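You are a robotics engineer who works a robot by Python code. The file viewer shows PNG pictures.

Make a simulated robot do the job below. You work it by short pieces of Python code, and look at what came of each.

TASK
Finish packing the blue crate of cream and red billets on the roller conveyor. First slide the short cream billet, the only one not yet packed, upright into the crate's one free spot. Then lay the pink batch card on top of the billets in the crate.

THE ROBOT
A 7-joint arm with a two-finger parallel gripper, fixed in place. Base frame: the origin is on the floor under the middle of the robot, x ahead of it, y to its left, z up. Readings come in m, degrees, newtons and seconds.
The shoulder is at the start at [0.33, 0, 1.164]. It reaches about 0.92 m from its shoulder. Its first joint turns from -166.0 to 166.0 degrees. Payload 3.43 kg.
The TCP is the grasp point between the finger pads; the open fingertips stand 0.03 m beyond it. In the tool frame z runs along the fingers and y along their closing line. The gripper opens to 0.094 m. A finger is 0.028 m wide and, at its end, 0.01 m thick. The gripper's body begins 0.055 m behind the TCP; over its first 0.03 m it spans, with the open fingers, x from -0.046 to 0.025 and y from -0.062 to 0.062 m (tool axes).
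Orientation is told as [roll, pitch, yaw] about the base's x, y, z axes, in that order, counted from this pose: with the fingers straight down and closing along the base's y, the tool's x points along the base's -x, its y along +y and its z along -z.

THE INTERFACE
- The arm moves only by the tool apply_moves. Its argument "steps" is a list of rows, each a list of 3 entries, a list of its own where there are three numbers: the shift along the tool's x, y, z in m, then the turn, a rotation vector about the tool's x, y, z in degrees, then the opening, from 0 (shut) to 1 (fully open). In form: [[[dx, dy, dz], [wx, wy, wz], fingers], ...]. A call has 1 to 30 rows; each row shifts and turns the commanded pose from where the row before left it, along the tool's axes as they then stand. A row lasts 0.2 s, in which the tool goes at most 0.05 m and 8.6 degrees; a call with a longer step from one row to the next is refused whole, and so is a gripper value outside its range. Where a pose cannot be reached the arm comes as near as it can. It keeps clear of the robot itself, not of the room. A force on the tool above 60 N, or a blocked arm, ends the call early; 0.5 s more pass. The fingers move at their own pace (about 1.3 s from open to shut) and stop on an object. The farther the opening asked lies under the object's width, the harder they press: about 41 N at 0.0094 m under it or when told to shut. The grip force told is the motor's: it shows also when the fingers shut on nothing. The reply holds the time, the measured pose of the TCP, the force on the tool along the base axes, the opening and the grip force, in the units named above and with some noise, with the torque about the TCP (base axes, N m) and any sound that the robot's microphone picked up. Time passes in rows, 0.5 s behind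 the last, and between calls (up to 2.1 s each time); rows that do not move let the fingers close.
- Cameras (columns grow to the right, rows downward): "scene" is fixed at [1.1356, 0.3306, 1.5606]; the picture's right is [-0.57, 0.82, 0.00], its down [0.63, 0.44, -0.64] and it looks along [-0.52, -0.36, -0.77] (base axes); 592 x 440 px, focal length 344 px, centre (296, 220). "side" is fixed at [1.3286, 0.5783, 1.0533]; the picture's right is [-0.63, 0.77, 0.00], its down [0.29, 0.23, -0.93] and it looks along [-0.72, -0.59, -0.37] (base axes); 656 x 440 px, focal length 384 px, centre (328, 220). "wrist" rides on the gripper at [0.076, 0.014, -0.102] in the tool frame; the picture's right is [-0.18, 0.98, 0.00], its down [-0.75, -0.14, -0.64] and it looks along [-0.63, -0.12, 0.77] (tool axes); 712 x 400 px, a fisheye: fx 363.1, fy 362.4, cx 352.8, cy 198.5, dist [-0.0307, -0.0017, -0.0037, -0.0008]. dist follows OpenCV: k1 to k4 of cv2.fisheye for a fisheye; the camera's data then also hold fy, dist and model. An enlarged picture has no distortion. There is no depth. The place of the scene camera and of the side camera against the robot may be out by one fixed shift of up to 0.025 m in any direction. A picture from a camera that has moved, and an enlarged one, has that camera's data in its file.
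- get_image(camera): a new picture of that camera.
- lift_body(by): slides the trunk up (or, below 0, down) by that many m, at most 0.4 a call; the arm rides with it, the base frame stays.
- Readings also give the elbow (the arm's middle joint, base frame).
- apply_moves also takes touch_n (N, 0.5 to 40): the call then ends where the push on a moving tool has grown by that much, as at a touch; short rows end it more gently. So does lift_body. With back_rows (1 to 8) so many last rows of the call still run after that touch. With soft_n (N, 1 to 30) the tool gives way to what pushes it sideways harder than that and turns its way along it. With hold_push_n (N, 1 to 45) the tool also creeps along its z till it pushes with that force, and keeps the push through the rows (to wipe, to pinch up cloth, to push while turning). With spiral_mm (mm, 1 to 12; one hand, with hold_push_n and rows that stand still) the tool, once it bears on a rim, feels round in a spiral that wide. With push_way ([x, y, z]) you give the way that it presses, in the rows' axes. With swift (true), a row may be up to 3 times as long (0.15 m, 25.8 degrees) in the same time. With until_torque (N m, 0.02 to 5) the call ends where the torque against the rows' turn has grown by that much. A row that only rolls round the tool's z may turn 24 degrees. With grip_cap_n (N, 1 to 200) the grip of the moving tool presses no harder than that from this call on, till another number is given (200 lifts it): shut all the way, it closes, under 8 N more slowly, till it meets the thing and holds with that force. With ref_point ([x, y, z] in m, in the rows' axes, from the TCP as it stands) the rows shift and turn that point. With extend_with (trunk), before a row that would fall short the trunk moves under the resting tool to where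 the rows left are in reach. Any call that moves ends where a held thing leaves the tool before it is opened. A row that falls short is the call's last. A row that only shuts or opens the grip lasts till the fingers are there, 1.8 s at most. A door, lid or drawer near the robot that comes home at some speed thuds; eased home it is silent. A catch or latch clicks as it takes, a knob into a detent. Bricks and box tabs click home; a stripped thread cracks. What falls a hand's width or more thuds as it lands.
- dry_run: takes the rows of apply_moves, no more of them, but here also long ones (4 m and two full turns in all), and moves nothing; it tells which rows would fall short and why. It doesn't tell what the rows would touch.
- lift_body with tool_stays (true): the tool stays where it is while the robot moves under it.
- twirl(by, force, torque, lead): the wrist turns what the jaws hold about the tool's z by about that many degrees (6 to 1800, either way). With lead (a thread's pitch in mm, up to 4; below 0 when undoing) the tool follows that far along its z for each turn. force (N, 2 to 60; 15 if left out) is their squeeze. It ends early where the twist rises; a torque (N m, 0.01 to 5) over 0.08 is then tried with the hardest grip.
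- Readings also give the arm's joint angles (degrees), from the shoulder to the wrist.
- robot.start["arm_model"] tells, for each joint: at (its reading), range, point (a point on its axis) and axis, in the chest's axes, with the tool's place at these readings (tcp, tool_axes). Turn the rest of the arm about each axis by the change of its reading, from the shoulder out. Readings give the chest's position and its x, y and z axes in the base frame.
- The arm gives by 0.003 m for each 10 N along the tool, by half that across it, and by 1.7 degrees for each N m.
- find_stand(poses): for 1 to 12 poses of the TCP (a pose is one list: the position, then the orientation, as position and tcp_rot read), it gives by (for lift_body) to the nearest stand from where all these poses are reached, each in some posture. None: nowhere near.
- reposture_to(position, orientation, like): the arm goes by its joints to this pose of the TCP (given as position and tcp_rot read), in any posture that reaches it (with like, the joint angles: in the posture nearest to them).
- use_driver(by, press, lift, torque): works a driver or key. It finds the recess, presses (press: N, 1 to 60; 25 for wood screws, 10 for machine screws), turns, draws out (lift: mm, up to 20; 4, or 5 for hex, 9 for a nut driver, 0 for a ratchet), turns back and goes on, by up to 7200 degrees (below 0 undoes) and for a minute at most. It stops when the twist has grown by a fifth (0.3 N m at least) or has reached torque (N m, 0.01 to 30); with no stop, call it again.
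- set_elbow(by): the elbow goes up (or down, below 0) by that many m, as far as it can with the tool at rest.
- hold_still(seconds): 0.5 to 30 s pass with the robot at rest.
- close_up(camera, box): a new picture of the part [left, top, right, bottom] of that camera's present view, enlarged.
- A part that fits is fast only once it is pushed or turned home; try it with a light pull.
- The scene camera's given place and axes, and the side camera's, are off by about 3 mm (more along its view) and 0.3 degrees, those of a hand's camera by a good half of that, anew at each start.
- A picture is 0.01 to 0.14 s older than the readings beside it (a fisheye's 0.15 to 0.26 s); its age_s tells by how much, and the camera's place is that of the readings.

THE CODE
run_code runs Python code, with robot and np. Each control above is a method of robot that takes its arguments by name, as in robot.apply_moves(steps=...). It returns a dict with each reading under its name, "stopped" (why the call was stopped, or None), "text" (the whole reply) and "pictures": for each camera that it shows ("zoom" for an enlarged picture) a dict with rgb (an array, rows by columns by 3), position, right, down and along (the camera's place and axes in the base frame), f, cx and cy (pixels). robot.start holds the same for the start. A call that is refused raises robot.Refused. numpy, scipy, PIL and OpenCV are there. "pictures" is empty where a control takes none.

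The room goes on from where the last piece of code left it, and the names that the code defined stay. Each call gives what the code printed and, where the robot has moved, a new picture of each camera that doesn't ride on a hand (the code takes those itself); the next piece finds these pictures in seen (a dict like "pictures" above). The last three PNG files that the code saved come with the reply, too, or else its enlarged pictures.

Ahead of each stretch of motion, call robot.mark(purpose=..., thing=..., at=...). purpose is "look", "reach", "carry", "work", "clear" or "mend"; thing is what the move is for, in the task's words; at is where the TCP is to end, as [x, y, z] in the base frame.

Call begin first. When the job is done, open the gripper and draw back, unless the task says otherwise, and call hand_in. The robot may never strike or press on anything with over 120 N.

Request:
begin()

```text
The code runs in /workdir/runs/start0.
time: 0.0
position: [0.5737, 0.3168, 1.0526]
tcp_rot: [0.0, 0.0, 0.0]
contact_force: [0.2, -0.3, 0.5]
ft_torque: [-0.01, -0.03, 0.01]
finger_gap: 0.0938
gripper_force: 0.1
joint angles: [7.3, 107.8, -82.1, 132.8, 108.4, -83.6, 125.7]
elbow: [0.6831, -0.0058, 1.2804]
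trunk travel left (down, up): [-0.359, 0.251]
chest position: [0.3304, -0.0008, 1.1635]
chest axes: [[1.0, -0.0004, -0.0002], [0.0004, 1.0, -0.0001], [0.0002, 0.0001, 1.0]]
at 0 s; pictures: scene, side
```

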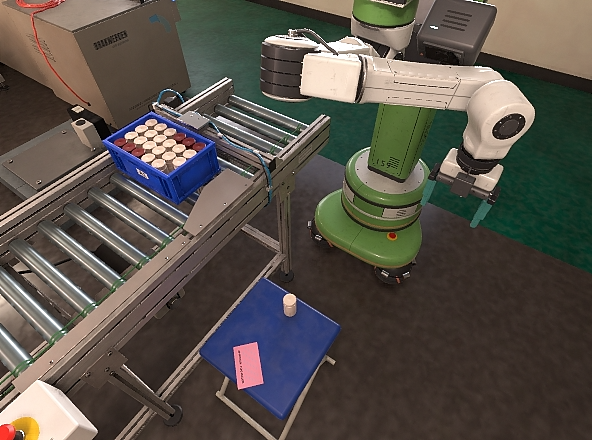

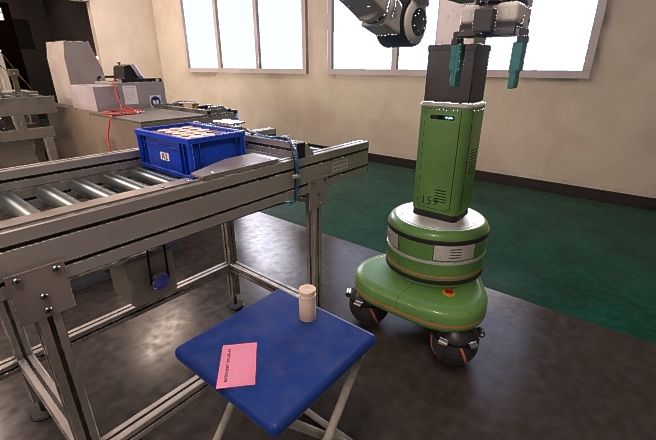

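```python
from PIL import Image
print(robot.start.keys())
print(robot.start['arm_model'])
for k,v in robot.start['pictures'].items():
    print(k,{a:b for a,b in v.items() if a!='rgb'})
def save(p,n): Image.fromarray(p['rgb']).save(n)
z1=robot.close_up(camera='scene',box=[95,100,230,210])['pictures']['zoom']; save(z1,'z1.png')
z2=robot.close_up(camera='side',box=[125,105,260,195])['pictures']['zoom']; save(z2,'z2.png')
w0=robot.get_image(camera='wrist')['pictures']['wrist']; save(w0,'w0.png')
print({a:b for a,b in z1.items() if a!='rgb'},z1['rgb'].shape)
print({a:b for a,b in w0.items() if a!='rgb'})
```

```text
dict_keys(['stopped', 'text', 'time', 'position', 'tcp_rot', 'contact_force', 'ft_torque', 'finger_gap', 'gripper_force', 'joint angles', 'elbow', 'trunk travel left (down, up)', 'chest position', 'chest axes', 'pictures', 'arm_model'])
{'at': [7.31, 107.78, -82.05, 132.82, 108.36, -83.63, 125.74], 'range': [[-164.0, 164.0], [-66.0, 124.0], [-147.0, 147.0], [2.0, 147.0], [-164.0, 164.0], [-115.0, 115.0], [-172.0, 172.0]], 'point': [[-0.0002, -0.0001, 0.1003], [-0.0002, -0.0001, 0.0003], [0.1049, -0.0136, 0.0343], [0.3533, -0.008, 0.1186], [0.3204, 0.0988, 0.1186], [0.243, 0.317, 0.0938], [0.243, 0.3171, 0.0238]], 'axis': [[0.0002, 0.0001, -1.0], [-0.1272, -0.9919, -0.0001], [0.9444, -0.1212, 0.3055], [-0.3177, -0.0987, 0.943], [-0.5803, 0.8068, -0.111], [0.8118, 0.5839, 0.0006], [0.0005, 0.0003, -1.0]], 'slides': [False, False, False, False, False, False, False], 'tcp': [0.2431, 0.3171, -0.1112], 'tool_axes': [[-1.0, 0.0002, -0.0005], [0.0002, 1.0, 0.0003], [0.0005, 0.0003, -1.0]]}
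scene {'position': array([1.1356, 0.3306, 1.5606]), 'right': array([-0.5723,  0.8201,  0.    ]), 'down': array([ 0.6323,  0.4412, -0.6369]), 'along': array([-0.5223, -0.3645, -0.771 ]), 'f': 344.1, 'cx': 296.0, 'cy': 220.0, 'age_s': 0.127}
wrist {'position': array([0.4965, 0.3323, 1.1549]), 'right': array([0.1853, 0.9827, 0.    ]), 'down': array([ 0.7535, -0.1421,  0.6418]), 'along': array([ 0.6307, -0.1189, -0.7668]), 'f': 363.1, 'cx': 352.8, 'cy': 198.5, 'fy': 362.4, 'dist': array([-0.0307, -0.0017, -0.0037, -0.0008]), 'model': 'fisheye', 'age_s': 0.247}
side {'position': array([1.3286, 0.5783, 1.0533]), 'right': array([-0.6323,  0.7747,  0.    ]), 'down': array([ 0.2859,  0.2333, -0.9294]), 'along': array([-0.7201, -0.5877, -0.369 ]), 'f': 383.5, 'cx': 328.0, 'cy': 220.0, 'age_s': 0.122}
{'position': array([1.1356, 0.3306, 1.5606]), 'right': array([-0.5723,  0.8201,  0.    ]), 'down': array([ 0.6323,  0.4412, -0.6369]), 'along': array([-0.5223, -0.3645, -0.771 ]), 'f': 1376.5, 'cx': 830.0, 'cy': 480.0, 'age_s': 0.127} (440, 592, 3)
{'position': array([0.4965, 0.3323, 1.1549]), 'right': array([0.1853, 0.9827, 0.    ]), 'down': array([ 0.7535, -0.1421,  0.6418]), 'along': array([ 0.6307, -0.1189, -0.7668]), 'f': 363.1, 'cx': 352.8, 'cy': 198.5, 'fy': 362.4, 'dist': array([-0.0307, -0.0017, -0.0037, -0.0008]), 'model': 'fisheye', 'age_s': 0.247}
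at 0 s; pictures: z1.png, z2.png, w0.png
```

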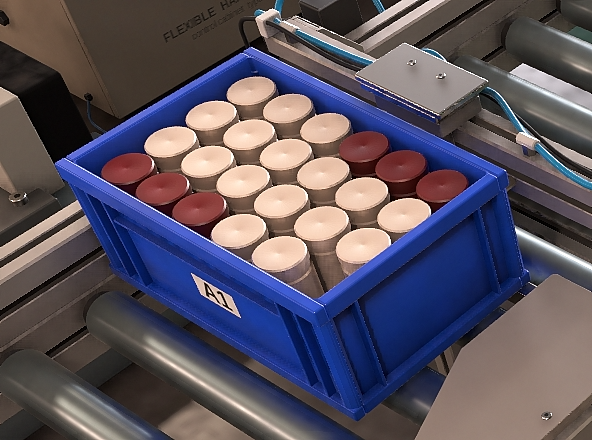

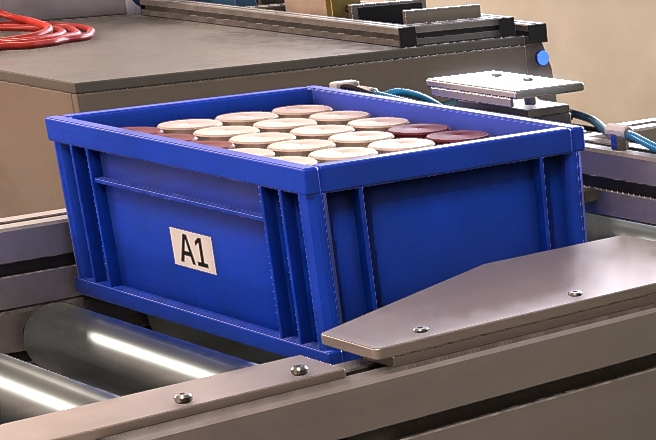

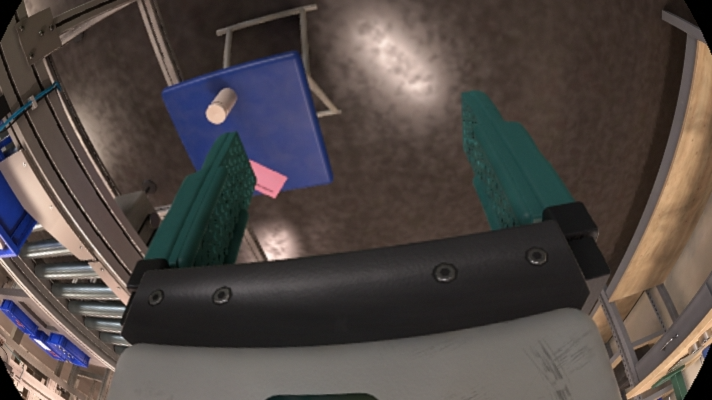

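```python
z3=robot.close_up(camera='scene',box=[190,270,350,430])['pictures']['zoom']; save(z3,'z3.png')
z4=robot.close_up(camera='side',box=[165,275,385,440])['pictures']['zoom']; save(z4,'z4.png')
z5=robot.close_up(camera='wrist',box=[150,40,350,210])['pictures']['zoom']; save(z5,'z5.png')
for z in (z3,z4,z5): print({a:b for a,b in z.items() if a!='rgb'},z['rgb'].shape)
```

```text
{'position': array([1.1356, 0.3306, 1.5606]), 'right': array([-0.5723,  0.8201,  0.    ]), 'down': array([ 0.6323,  0.4412, -0.6369]), 'along': array([-0.5223, -0.3645, -0.771 ]), 'f': 946.4, 'cx': 367.5, 'cy': -137.5, 'age_s': 0.127} (440, 592, 3)
{'position': array([1.3286, 0.5783, 1.0533]), 'right': array([-0.6323,  0.7747,  0.    ]), 'down': array([ 0.2859,  0.2333, -0.9294]), 'along': array([-0.7201, -0.5877, -0.369 ]), 'f': 1022.6, 'cx': 469.3, 'cy': -146.7, 'age_s': 0.122} (440, 656, 3)
{'position': array([0.4965, 0.3323, 1.1549]), 'right': array([0.1853, 0.9827, 0.    ]), 'down': array([ 0.7535, -0.1421,  0.6418]), 'along': array([ 0.6307, -0.1189, -0.7668]), 'f': 1038.9, 'cx': 719.7, 'cy': 618.8, 'age_s': 0.247} (712, 712, 3)
at 0 s; pictures: z3.png, z4.png, z5.png
```

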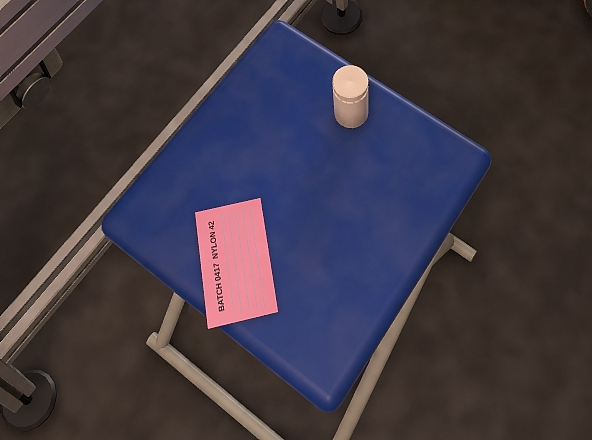

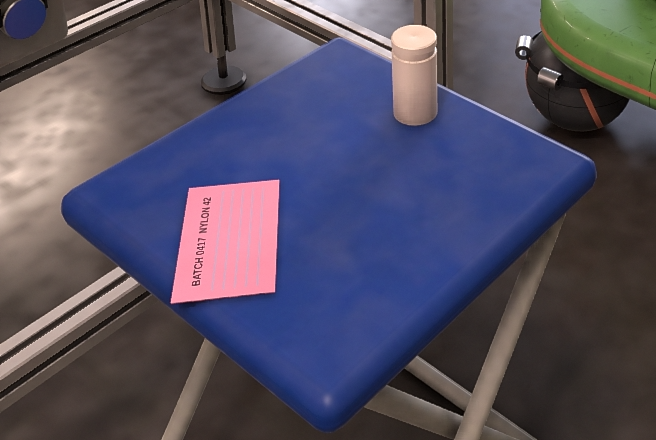

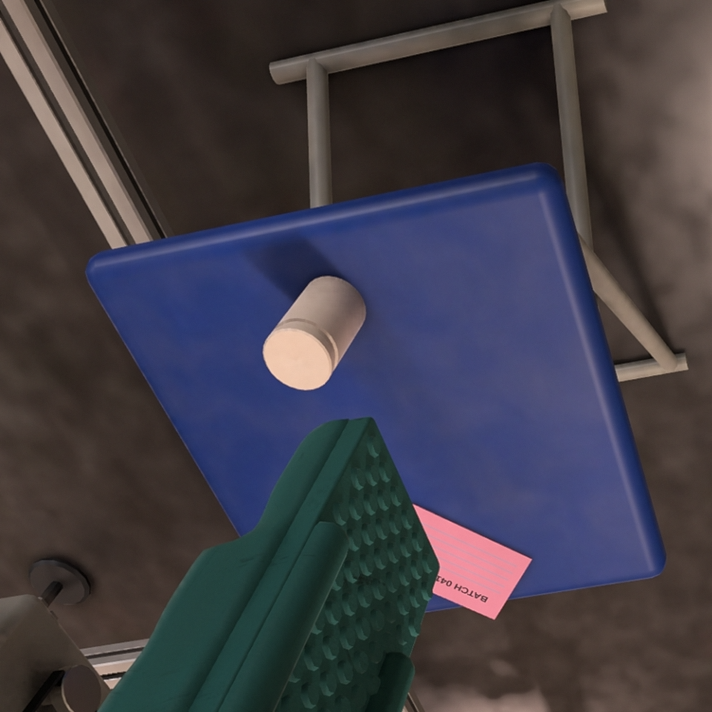

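```python
import cv2
def cu(cam,box):
    return robot.close_up(camera=cam,box=box)['pictures']['zoom']
def ray(p,u,v):
    if p.get('model')=='fisheye':
        K=np.array([[p['f'],0,p['cx']],[0,p['fy'],p['cy']],[0,0,1]])
        x,y=cv2.fisheye.undistortPoints(np.array([[[u,v]]],float),K,np.array(p['dist']))[0,0]
    else:
        x=(u-p['cx'])/p['f']; y=(v-p['cy'])/p['f']
    d=np.array(p['along'])+x*np.array(p['right'])+y*np.array(p['down'])
    return np.array(p['position'],float), d/np.linalg.norm(d)
def tri(*rs):
    A=np.zeros((3,3));b=np.zeros(3)
    for o,d in rs:
        M=np.eye(3)-np.outer(d,d);A+=M;b+=M@o
    x=np.linalg.solve(A,b)
    return x,[float(np.linalg.norm(np.cross(x-o,d))) for o,d in rs]
def atz(p,u,v,z,sh=np.zeros(3)):
    o,d=ray(p,u,v);o=o+sh
    return o+d*(z-o[2])/d[2]
def proj(p,X,sh=np.zeros(3)):
    X=np.atleast_2d(X)-np.array(p['position'])-sh
    c=np.stack([X@np.array(p['right']),X@np.array(p['down']),X@np.array(p['along'])],1)
    if p.get('model')=='fisheye':
        K=np.array([[p['f'],0,p['cx']],[0,p['fy'],p['cy']],[0,0,1]])
        return cv2.fisheye.projectPoints(c[None].astype(float),np.zeros(3),np.zeros(3),K,np.array(p['dist']))[0][0]
    return np.stack([p['cx']+p['f']*c[:,0]/c[:,2],p['cy']+p['f']*c[:,1]/c[:,2]],1)
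np.set_printoptions(precision=4,suppress=True)
a1=cu('scene',[400,150,520,240]); save(a1,'a1.png')
a2=cu('side',[420,10,560,104]); save(a2,'a2.png')
a3=cu('scene',[215,285,315,395]); save(a3,'a3.png')
```

```text
at 0 s; pictures: a1.png, a2.png, a3.png
```

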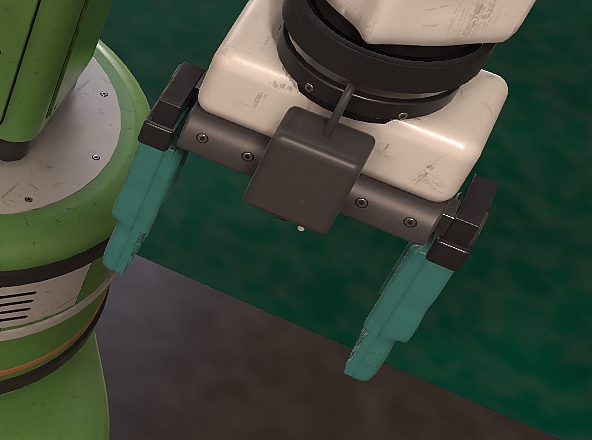

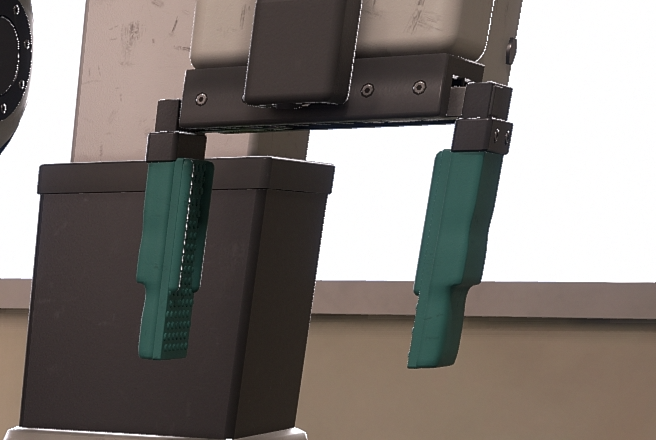

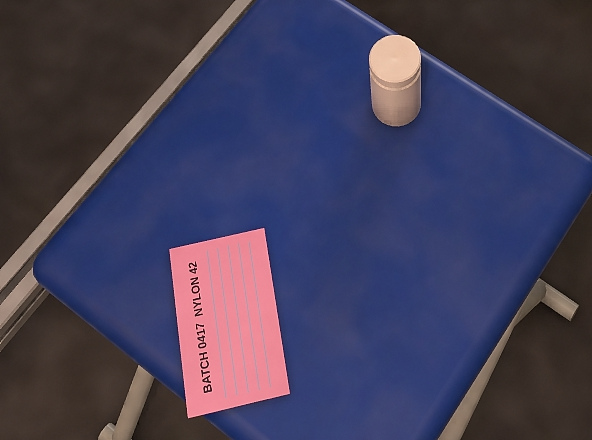

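```python
pts={'btop':((350.5,80),(414,38),(298,357)),
'cardA(overhang)':((207.5,329),(170.5,303),(495,619)),
'cardB':((277.5,312),(275,292),(532,559)),
'cardC':((260.5,197.5),(279.5,180),None),
'cardD':((195,212),(189,187.5),None),
}
for k,(a,b,c) in pts.items():
    x,e=tri(ray(z3,*a),ray(z4,*b))
    print(k,x,e)
    if c:
        o,d=ray(z5,*c); t=(x-o)@d
        print('   wrist miss',o+t*d-x)
tcp=np.array(robot.start['position'])
for s in (-1,1):
    P=np.array([[dx,s*dy,-0.03] for dx in(-.01,.01) for dy in (0.047,0.057)])+tcp
    print(proj(a1,P).round(0).tolist(),proj(a2,P).round(0).tolist())
print(tri(ray(a1,115,268),ray(a2,162,358)),tri(ray(a1,360,375),ray(a2,430,366)))
```

```text
btop [0.7301 0.0236 0.5465] [0.0002292329508810583, 0.0002292329508810078]
   wrist miss [ 0.0043 -0.0049  0.0042]
cardA(overhang) [1.0208 0.0432 0.4685] [0.00023497147949473675, 0.00023497147949464497]
   wrist miss [ 0.0017 -0.006   0.0039]
cardB [0.9647 0.0936 0.4674] [0.0003855827326688775, 0.0003855827326691873]
   wrist miss [ 0.0027 -0.0064  0.0041]
cardC [0.8791 0.0005 0.4678] [0.0001761515479196223, 0.0001761515479195045]
cardD [ 0.9354 -0.0499  0.4695] [0.00022157983880641657, 0.00022157983880613424]
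[[129.0, 237.0], [107.0, 228.0], [111.0, 265.0], [89.0, 256.0]] [[160.0, 350.0], [137.0, 349.0], [141.0, 352.0], [117.0, 351.0]]
[[345.0, 332.0], [369.0, 342.0], [330.0, 362.0], [354.0, 373.0]] [[398.0, 357.0], [425.0, 357.0], [382.0, 358.0], [410.0, 359.0]]
(array([0.5789, 0.2739, 1.0193]), [0.0029863803326091766, 0.002986380332609154]) (array([0.5788, 0.3781, 1.0195]), [0.0019391541004918514, 0.0019391541004919923])
at 0 s; pictures: none, as the robot has not moved
```

```python
def big(p,n,s=2,box=None):
    im=Image.fromarray(p['rgb'])
    if box: im=im.crop(box)
    im.resize((im.width*s,im.height*s),Image.LANCZOS).save(n)
c1=cu('scene',[100,108,225,205]); big(c1,'c1.png')
c2=cu('side',[130,110,250,190]); big(c2,'c2.png')
c3=cu('side',[275,278,341,328]); save(c3,'c3.png')
```

```text
at 0 s; pictures: c1.png, c2.png, c3.png
```

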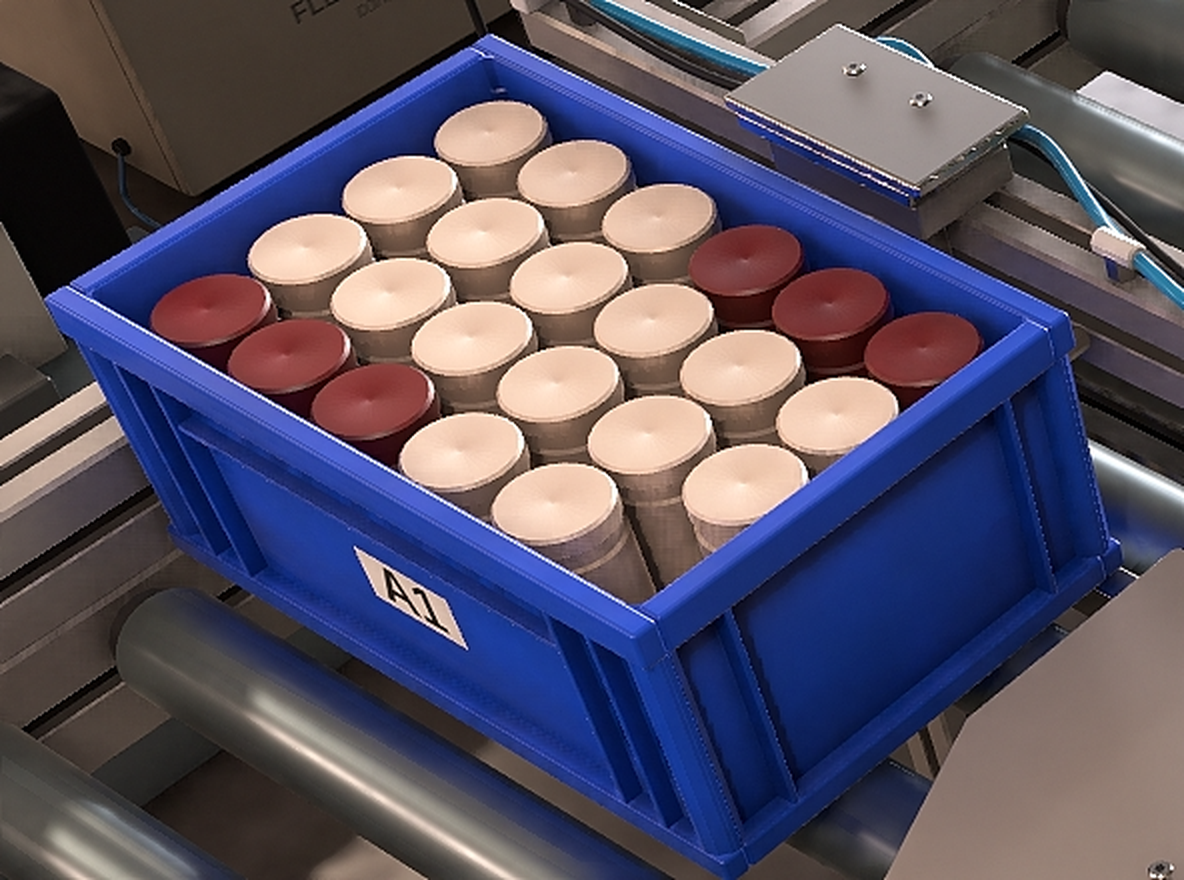

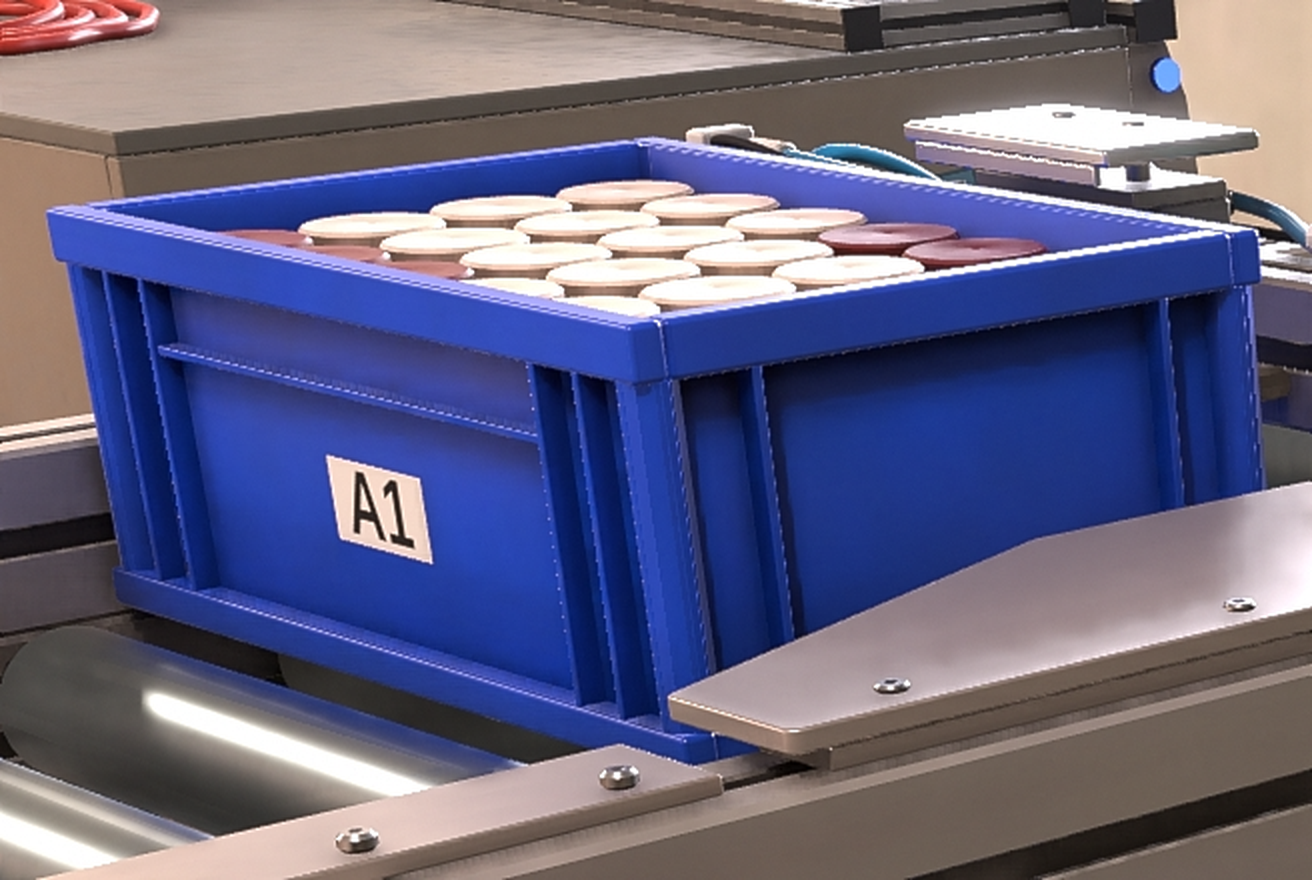

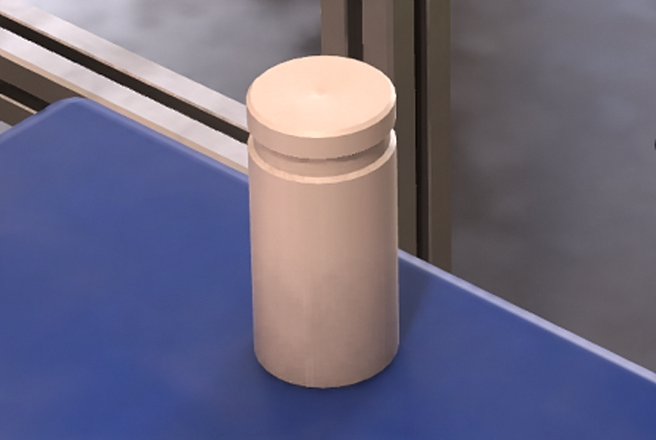

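```python
def r2(p,u,v,s=2): return ray(p,(u+.5)/s-.5,(v+.5)/s-.5)
pts={'in_near':((640,607),(650,317)),'in_left':((82,292),(92,207)),'in_far':((487,52),(640,143)),'in_right':((1033,321),(1205,232)),
'out_near':((648,627),(645,324)),'out_left':((45,299),(47,210)),'out_right':((1072,316),(1258,231)),
'b00':((490,133),(625,190)),'b01':((574,173),(711,204)),'b02':((659,217),(797,219)),'b03':((746,260),(888,234)),'b04':((831,304),(976,249)),
'b10':((400,189),(501,206)),'b20':((308,249),(372,223)),'b21':((391,294),(454,239)),'b22':((472,338),(535,255)),'b23':((558,385),(623,271)),'b24':((650,435),(717,289)),
'bot_near':((735,878),(700,765)),'bot_left':((168,540),(116,600))}
P={}
for k,(a,b) in pts.items():
    x,e=tri(r2(c1,*a),r2(c2,*b));P[k]=x
    print(k,x,np.round(e[0],4))
grid={(0,0):(490,133),(0,1):(574,173),(0,2):(659,217),(0,3):(746,260),(0,4):(831,304),(0,5):(923,349),
(1,0):(400,189),(1,1):(486,233),(1,2):(569,278),(1,3):(654,321),(1,4):(741,368),(1,5):(838,416),
(2,0):(308,249),(2,1):(391,294),(2,2):(472,338),(2,3):(558,385),(2,4):(650,435),(2,5):(744,485),
(3,0):(210,310),(3,1):(289,355),(3,2):(372,400),(3,3):(461,451),(3,4):(555,503)}
zt=np.mean([P[k][2] for k in P if k[0]=='b' and k[1].isdigit()]);print(zt)
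G={}
for k,(u,v) in grid.items():
    G[k]=atz(c1,(u+.5)/2-.5,(v+.5)/2-.5,zt);print(k,G[k])
# billet sizes
bt=np.array([0.7301,0.0236,0.5465])
d=(bt-c3['position'])@c3['along'];print('diam',(397.5-247)/c3['f']*d)
for z in (0.5465,0.468,0.466,0.47):
    th=np.linspace(0,2*np.pi,100);q=proj(c3,np.stack([bt[0]+.02*np.cos(th),bt[1]+.02*np.sin(th),0*th+z],1));print(z,q.min(0),q.max(0))
q=proj(c1,np.stack([G[3,4][0]+.02*np.cos(th),G[3,4][1]+.02*np.sin(th),0*th+zt],1))*2;print(q.min(0),q.max(0))
```

```text
in_near [ 0.741  -0.4     0.8701] 0.0012
in_left [ 0.7443 -0.6847  0.8719] 0.0008
in_far [ 0.5641 -0.6845  0.872 ] 0.0004
in_right [ 0.5633 -0.3989  0.8707] 0.0
out_near [ 0.7466 -0.3914  0.87  ] 0.0002
out_left [ 0.7539 -0.6927  0.8713] 0.0009
out_right [ 0.5528 -0.3893  0.8706] 0.0006
b00 [ 0.5906 -0.6545  0.8626] 0.0012
b01 [ 0.5892 -0.6093  0.8622] 0.0013
b02 [ 0.5895 -0.563   0.862 ] 0.0012
b03 [ 0.5888 -0.5177  0.8617] 0.0013
b04 [ 0.5892 -0.4738  0.8617] 0.0011
b10 [ 0.6332 -0.6544  0.8624] 0.0011
b20 [ 0.6763 -0.6528  0.8624] 0.0009
b21 [ 0.676  -0.6074  0.862 ] 0.0009
b22 [ 0.6756 -0.5643  0.8615] 0.0009
b23 [ 0.6756 -0.519   0.8615] 0.001
b24 [ 0.6754 -0.4726  0.8612] 0.0009
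bot_near [ 0.7509 -0.3882  0.7567] 0.0013
bot_left [ 0.7522 -0.7001  0.7537] 0.0017
0.8619340746814964
(0, 0) [ 0.5911 -0.6563  0.8619]
(0, 1) [ 0.59   -0.6105  0.8619]
(0, 2) [ 0.5904 -0.5638  0.8619]
(0, 3) [ 0.5899 -0.5183  0.8619]
(0, 4) [ 0.5903 -0.4742  0.8619]
(0, 5) [ 0.5897 -0.429   0.8619]
(1, 0) [ 0.6337 -0.6558  0.8619]
(1, 1) [ 0.6333 -0.6084  0.8619]
(1, 2) [ 0.6338 -0.5627  0.8619]
(1, 3) [ 0.6332 -0.5187  0.8619]
(1, 4) [ 0.6337 -0.4737  0.8619]
(1, 5) [ 0.6326 -0.4268  0.8619]
(2, 0) [ 0.6767 -0.654   0.8619]
(2, 1) [ 0.6766 -0.6079  0.8619]
(2, 2) [ 0.6766 -0.5642  0.8619]
(2, 3) [ 0.6766 -0.5191  0.8619]
(2, 4) [ 0.6766 -0.4723  0.8619]
(2, 5) [ 0.6762 -0.4265  0.8619]
(3, 0) [ 0.7196 -0.6535  0.8619]
(3, 1) [ 0.7197 -0.6095  0.8619]
(3, 2) [ 0.719  -0.5657  0.8619]
(3, 3) [ 0.7193 -0.5188  0.8619]
(3, 4) [ 0.7189 -0.4717  0.8619]
diam 0.04209853590541383
0.5465 [248.9537  61.4791] [392.1563 138.2727]
0.468 [256.5557 293.0843] [395.4842 376.5686]
0.466 [256.7435 298.8084] [395.5664 382.4511]
0.47 [256.3677 287.3517] [395.4019 370.6771]
[492.8659 463.304 ] [615.7539 542.634 ]
at 0 s; pictures: none, as the robot has not moved
```

```python
d1=cu('side',[205,335,275,395]); big(d1,'d1.png')
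d2=cu('side',[440,50,530,100]); big(d2,'d2.png')
d3=cu('wrist',[430,70,590,240]); save(d3,'d3.png')
for k,(a,b) in {'far':((281,20),(338,38)),'right':((492,158),(597,168)),'near':((331,411),(327,425)),'left':((101,228),(61,205))}.items():
    print(k,tri(ray(z3,*a),ray(z4,*b)))
for uv in [(130,260),(180,297),(260,360),(300,392),(400,295),(450,222),(200,103),(150,160),(320,41),(440,118)]:
    print(uv,atz(z3,*uv,0.458))
```

```text
far (array([ 0.6812, -0.129 ,  0.4633]), [0.0025531498808625294, 0.002553149880862338])
right (array([0.6793, 0.1953, 0.455 ]), [0.0002298818130209616, 0.0002298818130211729])
near (array([1.0055, 0.1929, 0.4465]), [0.0007708484594089859, 0.0007708484594089333])
left (array([ 1.0082, -0.1312,  0.4553]), [0.00035085472632705796, 0.0003508547263270619])
(130, 260) [ 1.0155 -0.0782  0.458 ]
(180, 297) [ 1.0126 -0.0058  0.458 ]
(260, 360) [1.0111 0.1055 0.458 ]
(300, 392) [1.0107 0.1583 0.458 ]
(400, 295) [0.8729 0.1907 0.458 ]
(450, 222) [0.7742 0.1941 0.458 ]
(200, 103) [ 0.8279 -0.1393  0.458 ]
(150, 160) [ 0.9176 -0.1397  0.458 ]
(320, 41) [ 0.6725 -0.0684  0.458 ]
(440, 118) [0.6732 0.1171 0.458 ]
at 0 s; pictures: d1.png, d2.png, d3.png
```

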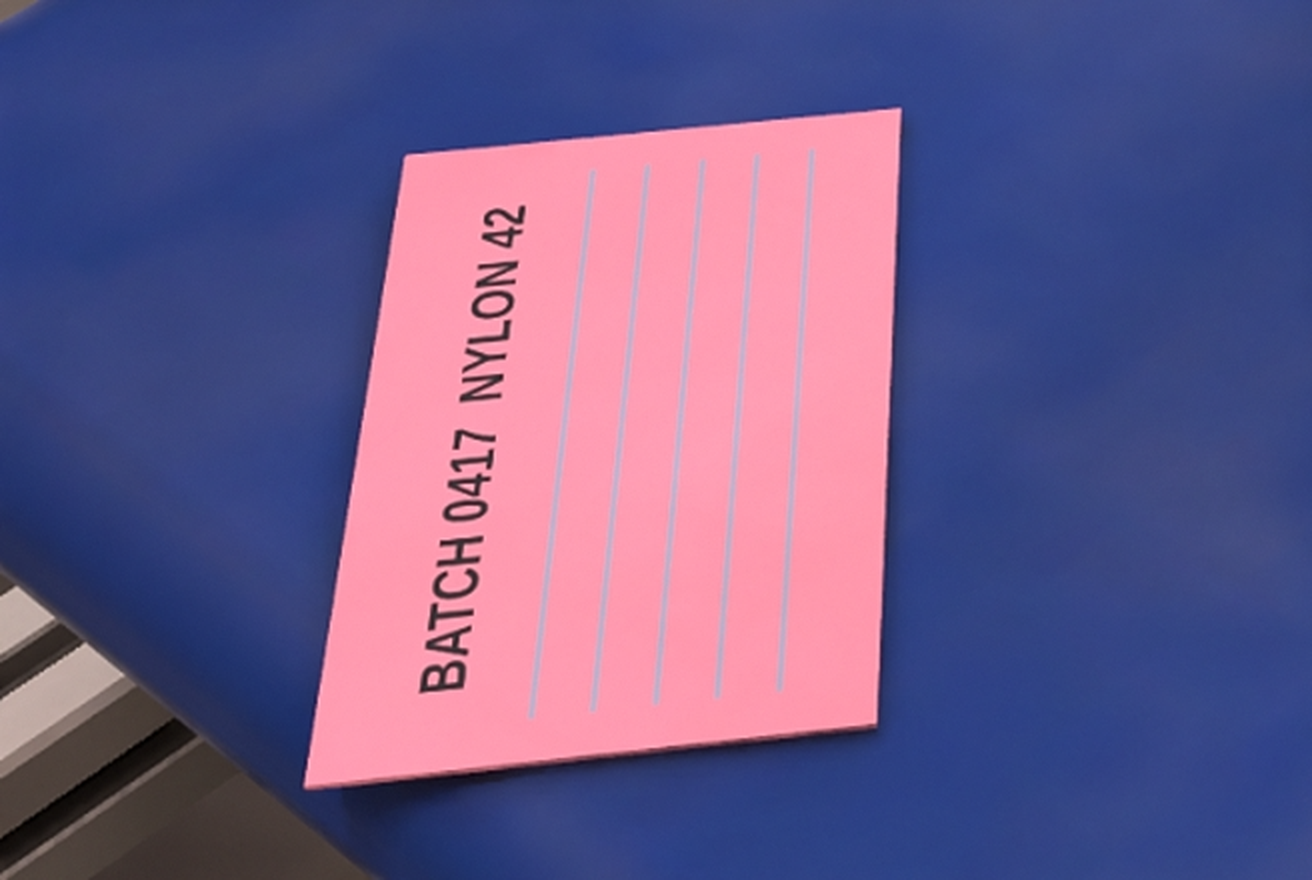

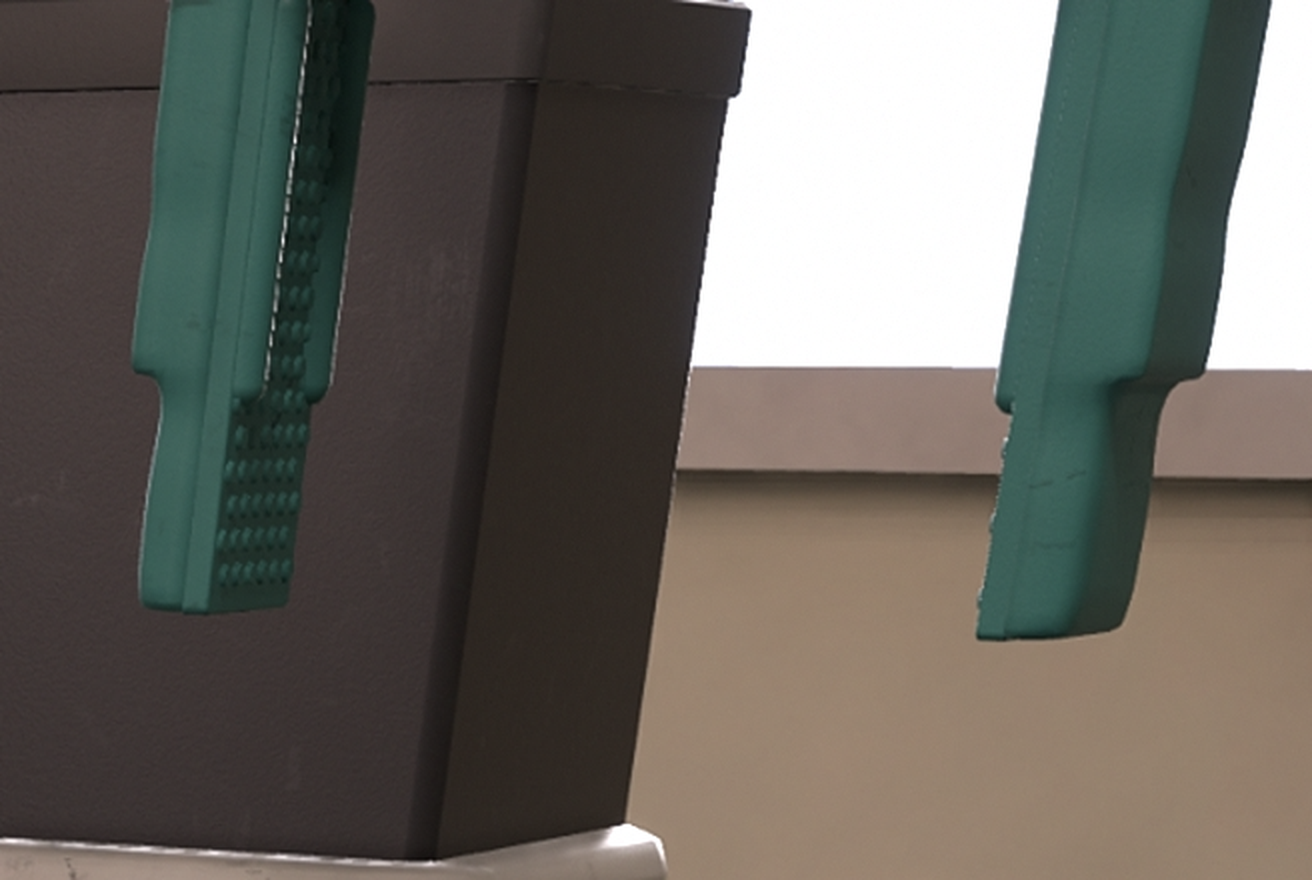

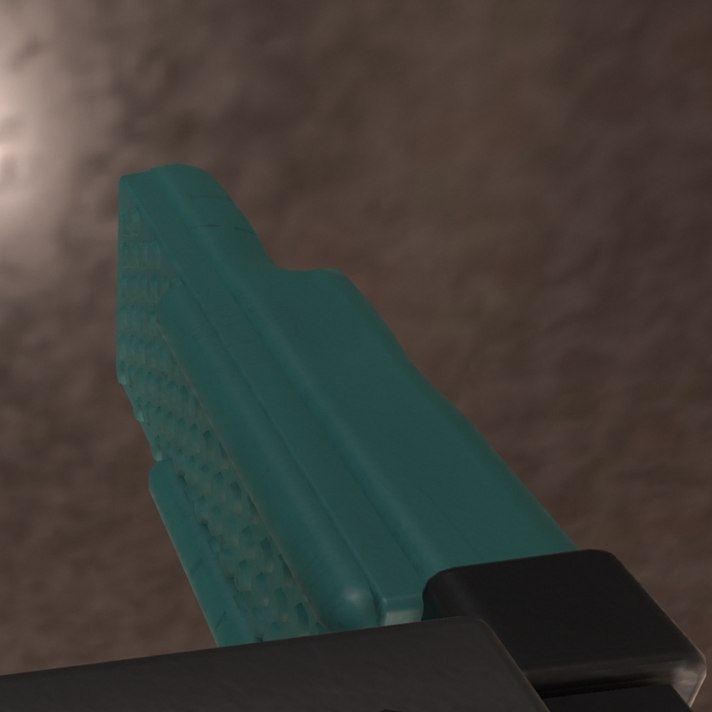

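```python
from scipy.spatial.transform import Rotation as Ro, Slerp
from scipy.interpolate import CubicSpline, PchipInterpolator
R0=np.diag([-1.,1,-1])
def Rm(rpy): return Ro.from_euler('xyz',rpy,degrees=True).as_matrix()@R0
cmd={'p':np.array(robot.start['position'],float),'R':Rm([0,0,0]),'g':1.0}
def rows_from(poses,c=None):
    c=c or cmd
    p,R=c['p'].copy(),c['R'].copy();rows=[]
    for q,Q,g in poses:
        rows.append([(R.T@(q-p)).tolist(),Ro.from_matrix(R.T@Q).as_rotvec(degrees=True).tolist(),float(g)])
        p,R=q,Q
    return rows
def bez(ctrl,t):
    c=[np.array(x,float) for x in ctrl]
    while len(c)>1: c=[a*(1-t)+b*t for a,b in zip(c[:-1],c[1:])]
    return c[0]
def path(ctrl,R=None,g=None,vmax=0.045,wmax=7.5,c=None,nmin=2):
    c=c or cmd
    R=c['R'] if R is None else R; g=c['g'] if g is None else g
    ctrl=[c['p']]+list(ctrl)
    T=np.linspace(0,1,400);X=np.array([bez(ctrl,t) for t in T]);S=np.r_[0,np.cumsum(np.linalg.norm(np.diff(X,axis=0),axis=1))]
    rv=Ro.from_matrix(c['R'].T@R).as_rotvec();ang=np.degrees(np.linalg.norm(rv))
    for n in range(nmin,200):
        w=np.minimum(1,np.minimum(np.arange(n)+1,n-np.arange(n))/3.);w/=w.sum()
        if w.max()*S[-1]<=vmax and w.max()*ang<=wmax: break
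    out=[]
    for s in np.cumsum(w):
        s=min(s,1)
        t=np.interp(s*S[-1],S,T) if S[-1]>0 else s
        out.append((bez(ctrl,t),c['R']@Ro.from_rotvec(rv*s).as_matrix(),c['g']+(g-c['g'])*s))
    return out
def show(r):
    print(r['text'])
def go(poses,**kw):
    global last
    last=robot.apply_moves(steps=rows_from(poses),**kw)
    if last['stopped']:
        cmd['p']=np.array(last['position'],float);cmd['R']=Rm(last['tcp_rot']);cmd['g']=poses[-1][2]
    else:
        cmd['p'],cmd['R'],cmd['g']=poses[-1]
    show(last);return last
# conveyor near rail
S0=robot.start['pictures']
for a,b in [((329,118),(368,142)),((187,228),(193,175)),((270,168),(303,145))]:
    print(tri(ray(S0['scene'],*a),ray(S0['side'],*b)))
pp=path([[0.70,0.08,0.85],[0.732,0.017,0.74],[0.732,0.017,0.63]],Rm([0,0,-30]),0.75)
print(len(pp)); r=robot.dry_run(steps=rows_from(pp)); print(r)
print(robot.find_stand(poses=[[0.952,0.016,0.50,0,0,48]]))
print(robot.find_stand(poses=[[0.952,0.016,0.50,0,0,48],[0.732,0.017,0.565,0,0,-30],[0.72,-0.433,0.99,0,0,-90],[0.72,-0.433,0.90,0,0,-90],[0.655,-0.545,0.895,0,0,0]]))
print(robot.find_stand(poses=[[0.732,0.017,0.565,0,0,-30],[0.72,-0.433,0.99,0,0,-90],[0.72,-0.433,0.90,0,0,-90],[0.655,-0.545,0.895,0,0,0]]))
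```

```text
(array([ 0.1293, -0.2136,  0.7966]), [0.003702784557037528, 0.003702784557037441])
(array([ 0.8249, -0.2592,  0.8076]), [0.002382140652784681, 0.0023821406527847725])
(array([ 0.5199, -0.1863,  0.8452]), [0.008774987238309844, 0.008774987238309984])
15
{'stopped': None, 'text': 'every row is in reach', 'every row is in reach': '', 'pictures': {}}
{'stopped': None, 'text': 'by: -0.3', 'by': -0.3, 'pictures': {}}
{'stopped': None, 'text': 'by: -0.2', 'by': -0.2, 'pictures': {}}
{'stopped': None, 'text': 'by: 0.0', 'by': 0.0, 'pictures': {}}
at 0 s; pictures: scene, side
```

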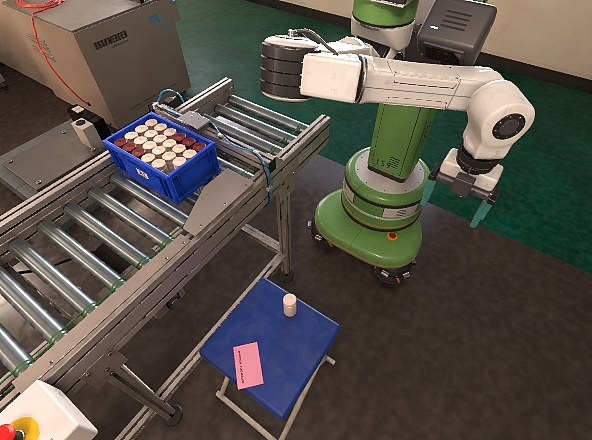

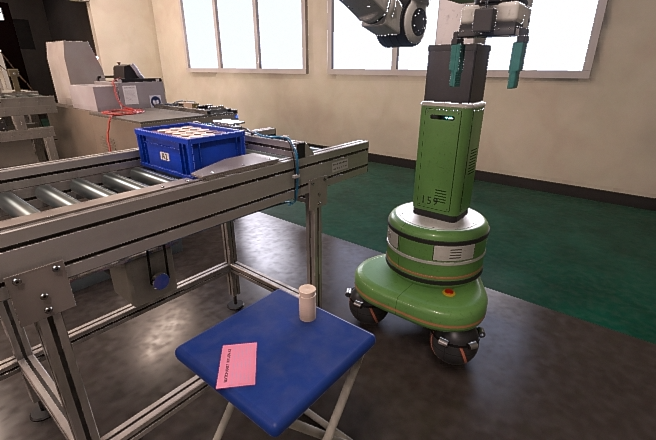

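```python
AM=robot.start['arm_model']
def fk(q,chest):
    R=np.eye(3);t=np.zeros(3);pts=[];axs=[]
    for i in range(7):
        p=np.array(AM['point'][i]);a=np.array(AM['axis'][i]);a=a/np.linalg.norm(a)
        pts.append(R@p+t+chest);axs.append(R@a)
        Ri=Ro.from_rotvec(a*np.radians(q[i]-AM['at'][i])).as_matrix()
        t=t+R@(p-Ri@p);R=R@Ri
    return R@np.array(AM['tcp'])+t+chest,R@np.array(AM['tool_axes']).T,np.array(pts),np.array(axs)
lim=np.array(AM['range'])
def ik(q,p,Rg,chest):
    q=np.array(q,float)
    for _ in range(60):
        x,R,pts,ax=fk(q,chest)
        e=np.r_[p-x,Ro.from_matrix(Rg@R.T).as_rotvec()]
        J=np.vstack([np.cross(ax,x-pts).T,ax.T])
        dq=J.T@np.linalg.solve(J@J.T+1e-4*np.eye(6),e*.5)
        q=np.clip(q+np.degrees(dq),lim[:,0],lim[:,1])
    return q,pts,np.linalg.norm(e)
def sim(poses,r,every=3,dz=0,q=None):
    q=r['joint angles'] if q is None else q;ch=np.array(r['chest position'])+[0,0,dz]
    for i,(p,R,g) in enumerate(poses):
        q,pts,e=ik(q,p,R,ch)
        if i%every==0 or i==len(poses)-1: print(p,q.round(0),'elbow',pts[3],round(e,4))
    return q
pp=path([[0.70,0.08,0.85],[0.732,0.017,0.74],[0.732,0.017,0.565]],Rm([0,0,-45]),0.75)
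q=sim(pp,robot.start)
c2_=dict(p=pp[-1][0],R=pp[-1][1],g=0)
pp2=path([[0.732,0.017,1.0],[0.73,-0.05,1.08],[0.72,-0.433,1.01]],Rm([0,0,-90]),0,c=c2_)
q=sim(pp2,robot.start,q=q,every=2)
```

```text
[0.5792 0.3064 1.0437] [  9. 107. -83. 134. 107. -83. 126.] elbow [ 0.6847 -0.0199  1.2777] 0.0
[0.6227 0.2248 0.9702] [ 23. 101. -93. 141.  95. -79. 127.] elbow [ 0.6796 -0.1096  1.2352] 0.0
[0.6685 0.1384 0.8804] [  36.   94. -109.  140.   78.  -75.  124.] elbow [ 0.6498 -0.1922  1.18  ] 0.0
[0.7068 0.0656 0.7765] [  45.   86. -123.  130.   65.  -68.  120.] elbow [ 0.6153 -0.2367  1.1174] 0.0
[0.7286 0.0236 0.6531] [  46.   74. -132.  112.   55.  -61.  120.] elbow [ 0.5919 -0.2348  1.038 ] 0.0
[0.732 0.017 0.565] [  45.   64. -135.   97.   51.  -55.  121.] elbow [ 0.5786 -0.2081  0.9784] 0.0
[0.732  0.017  0.5793] [  45.   65. -134.  100.   52.  -56.  122.] elbow [ 0.5791 -0.2143  0.9862] 0.0
[0.732  0.0159 0.6505] [  49.   72. -130.  111.   55.  -63.  128.] elbow [ 0.5803 -0.2405  1.0258] 0.0
[0.7318 0.0118 0.736 ] [  52.   79. -123.  122.   62.  -69.  133.] elbow [ 0.5786 -0.2647  1.0759] 0.0
[0.7316 0.0018 0.8209] [  55.   87. -114.  130.   72.  -74.  138.] elbow [ 0.5706 -0.2839  1.1304] 0.0
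[ 0.731  -0.0196  0.9036] [  60.   95. -104.  134.   84.  -77.  139.] elbow [ 0.5494 -0.3016  1.1872] 0.0
[ 0.7298 -0.0637  0.9762] [ 67. 102. -93. 134.  96. -80. 135.] elbow [ 0.5073 -0.321   1.2359] 0.0
[ 0.7278 -0.1364  1.0196] [ 76. 105. -87. 130. 103. -83. 127.] elbow [ 0.4524 -0.3402  1.2586] 0.0
[ 0.7256 -0.2207  1.0322] [ 83. 104. -87. 123. 104. -85. 118.] elbow [ 0.4084 -0.353   1.2583] 0.0
[ 0.7233 -0.3061  1.0286] [ 87. 103. -89. 114. 102. -86. 109.] elbow [ 0.3836 -0.3601  1.248 ] 0.0
[ 0.7211 -0.3909  1.0173] [ 88. 101. -91. 101. 101. -87. 100.] elbow [ 0.3779 -0.364   1.2334] 0.0
[ 0.72  -0.433  1.01 ] [ 88. 100. -92.  94. 100. -87.  96.] elbow [ 0.3825 -0.3649  1.225 ] 0.0
at 0 s; pictures: none, as the robot has not moved
```

```python
robot.mark(purpose='reach',thing='short cream billet',at=[0.732,0.017,0.565])
go(path([[0.70,0.08,0.85],[0.732,0.017,0.74],[0.732,0.017,0.625]],Rm([0,0,-45]),0.72))
w1=robot.get_image(camera='wrist')['pictures']['wrist']; big(w1,'w1.png')
print(proj(w1,[0.732,0.017,0.551]))
```

```text
time: 3.6
position: [0.7325, 0.016, 0.6244]
tcp_rot: [-0.1, 0.1, -45.1]
contact_force: [0.2, -0.5, -0.2]
ft_torque: [-0.02, 0.0, 0.03]
finger_gap: 0.068
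gripper_force: 0.0
joint angles: [46.5, 70.9, -132.7, 107.2, 54.3, -59.0, 123.5]
elbow: [0.5864, -0.2297, 1.0174]
joints allow a turn about the tool's z of: [100.0, -310.0]
trunk travel left (down, up): [-0.359, 0.251]
chest position: [0.3303, -0.0004, 1.1624]
chest axes: [[1.0, 0.0, -0.0002], [0.0, 1.0, 0.0], [0.0002, 0.0, 1.0]]
[[352.7801  99.8287]]
at 4 s; pictures: scene, side, w1.png
```

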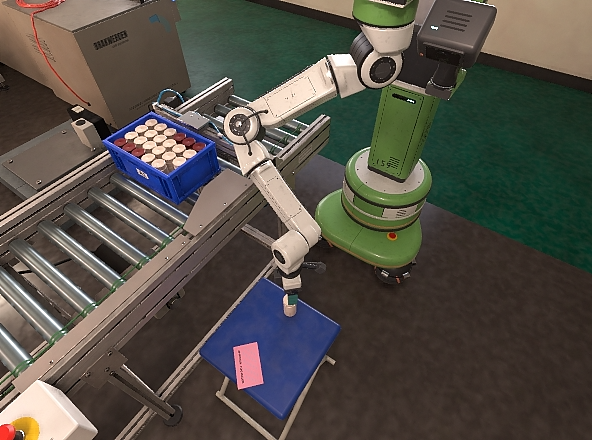

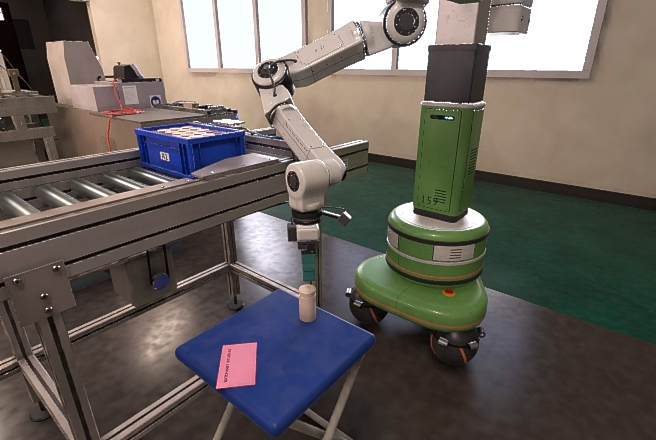

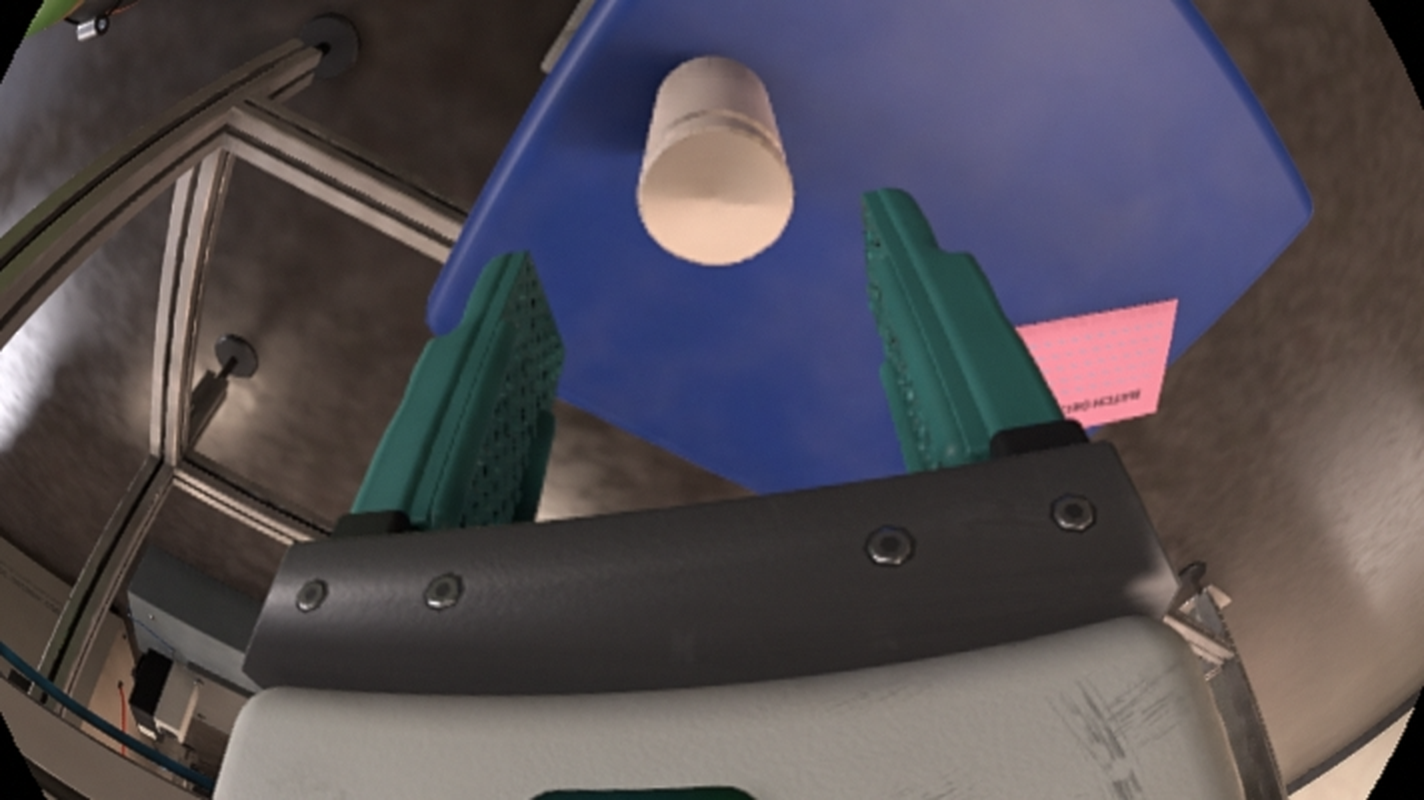

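```python
e1=cu('wrist',[295,15,425,145]); save(e1,'e1.png')
e2=cu('side',[268,250,358,326]); big(e2,'e2.png')
e3=cu('wrist',[500,130,600,230]); save(e3,'e3.png')
e4=cu('scene',[255,270,330,325])
e5=cu('wrist',[220,70,480,230])
r_pre=last
```

```text
at 4 s; pictures: e1.png, e2.png, e3.png
```

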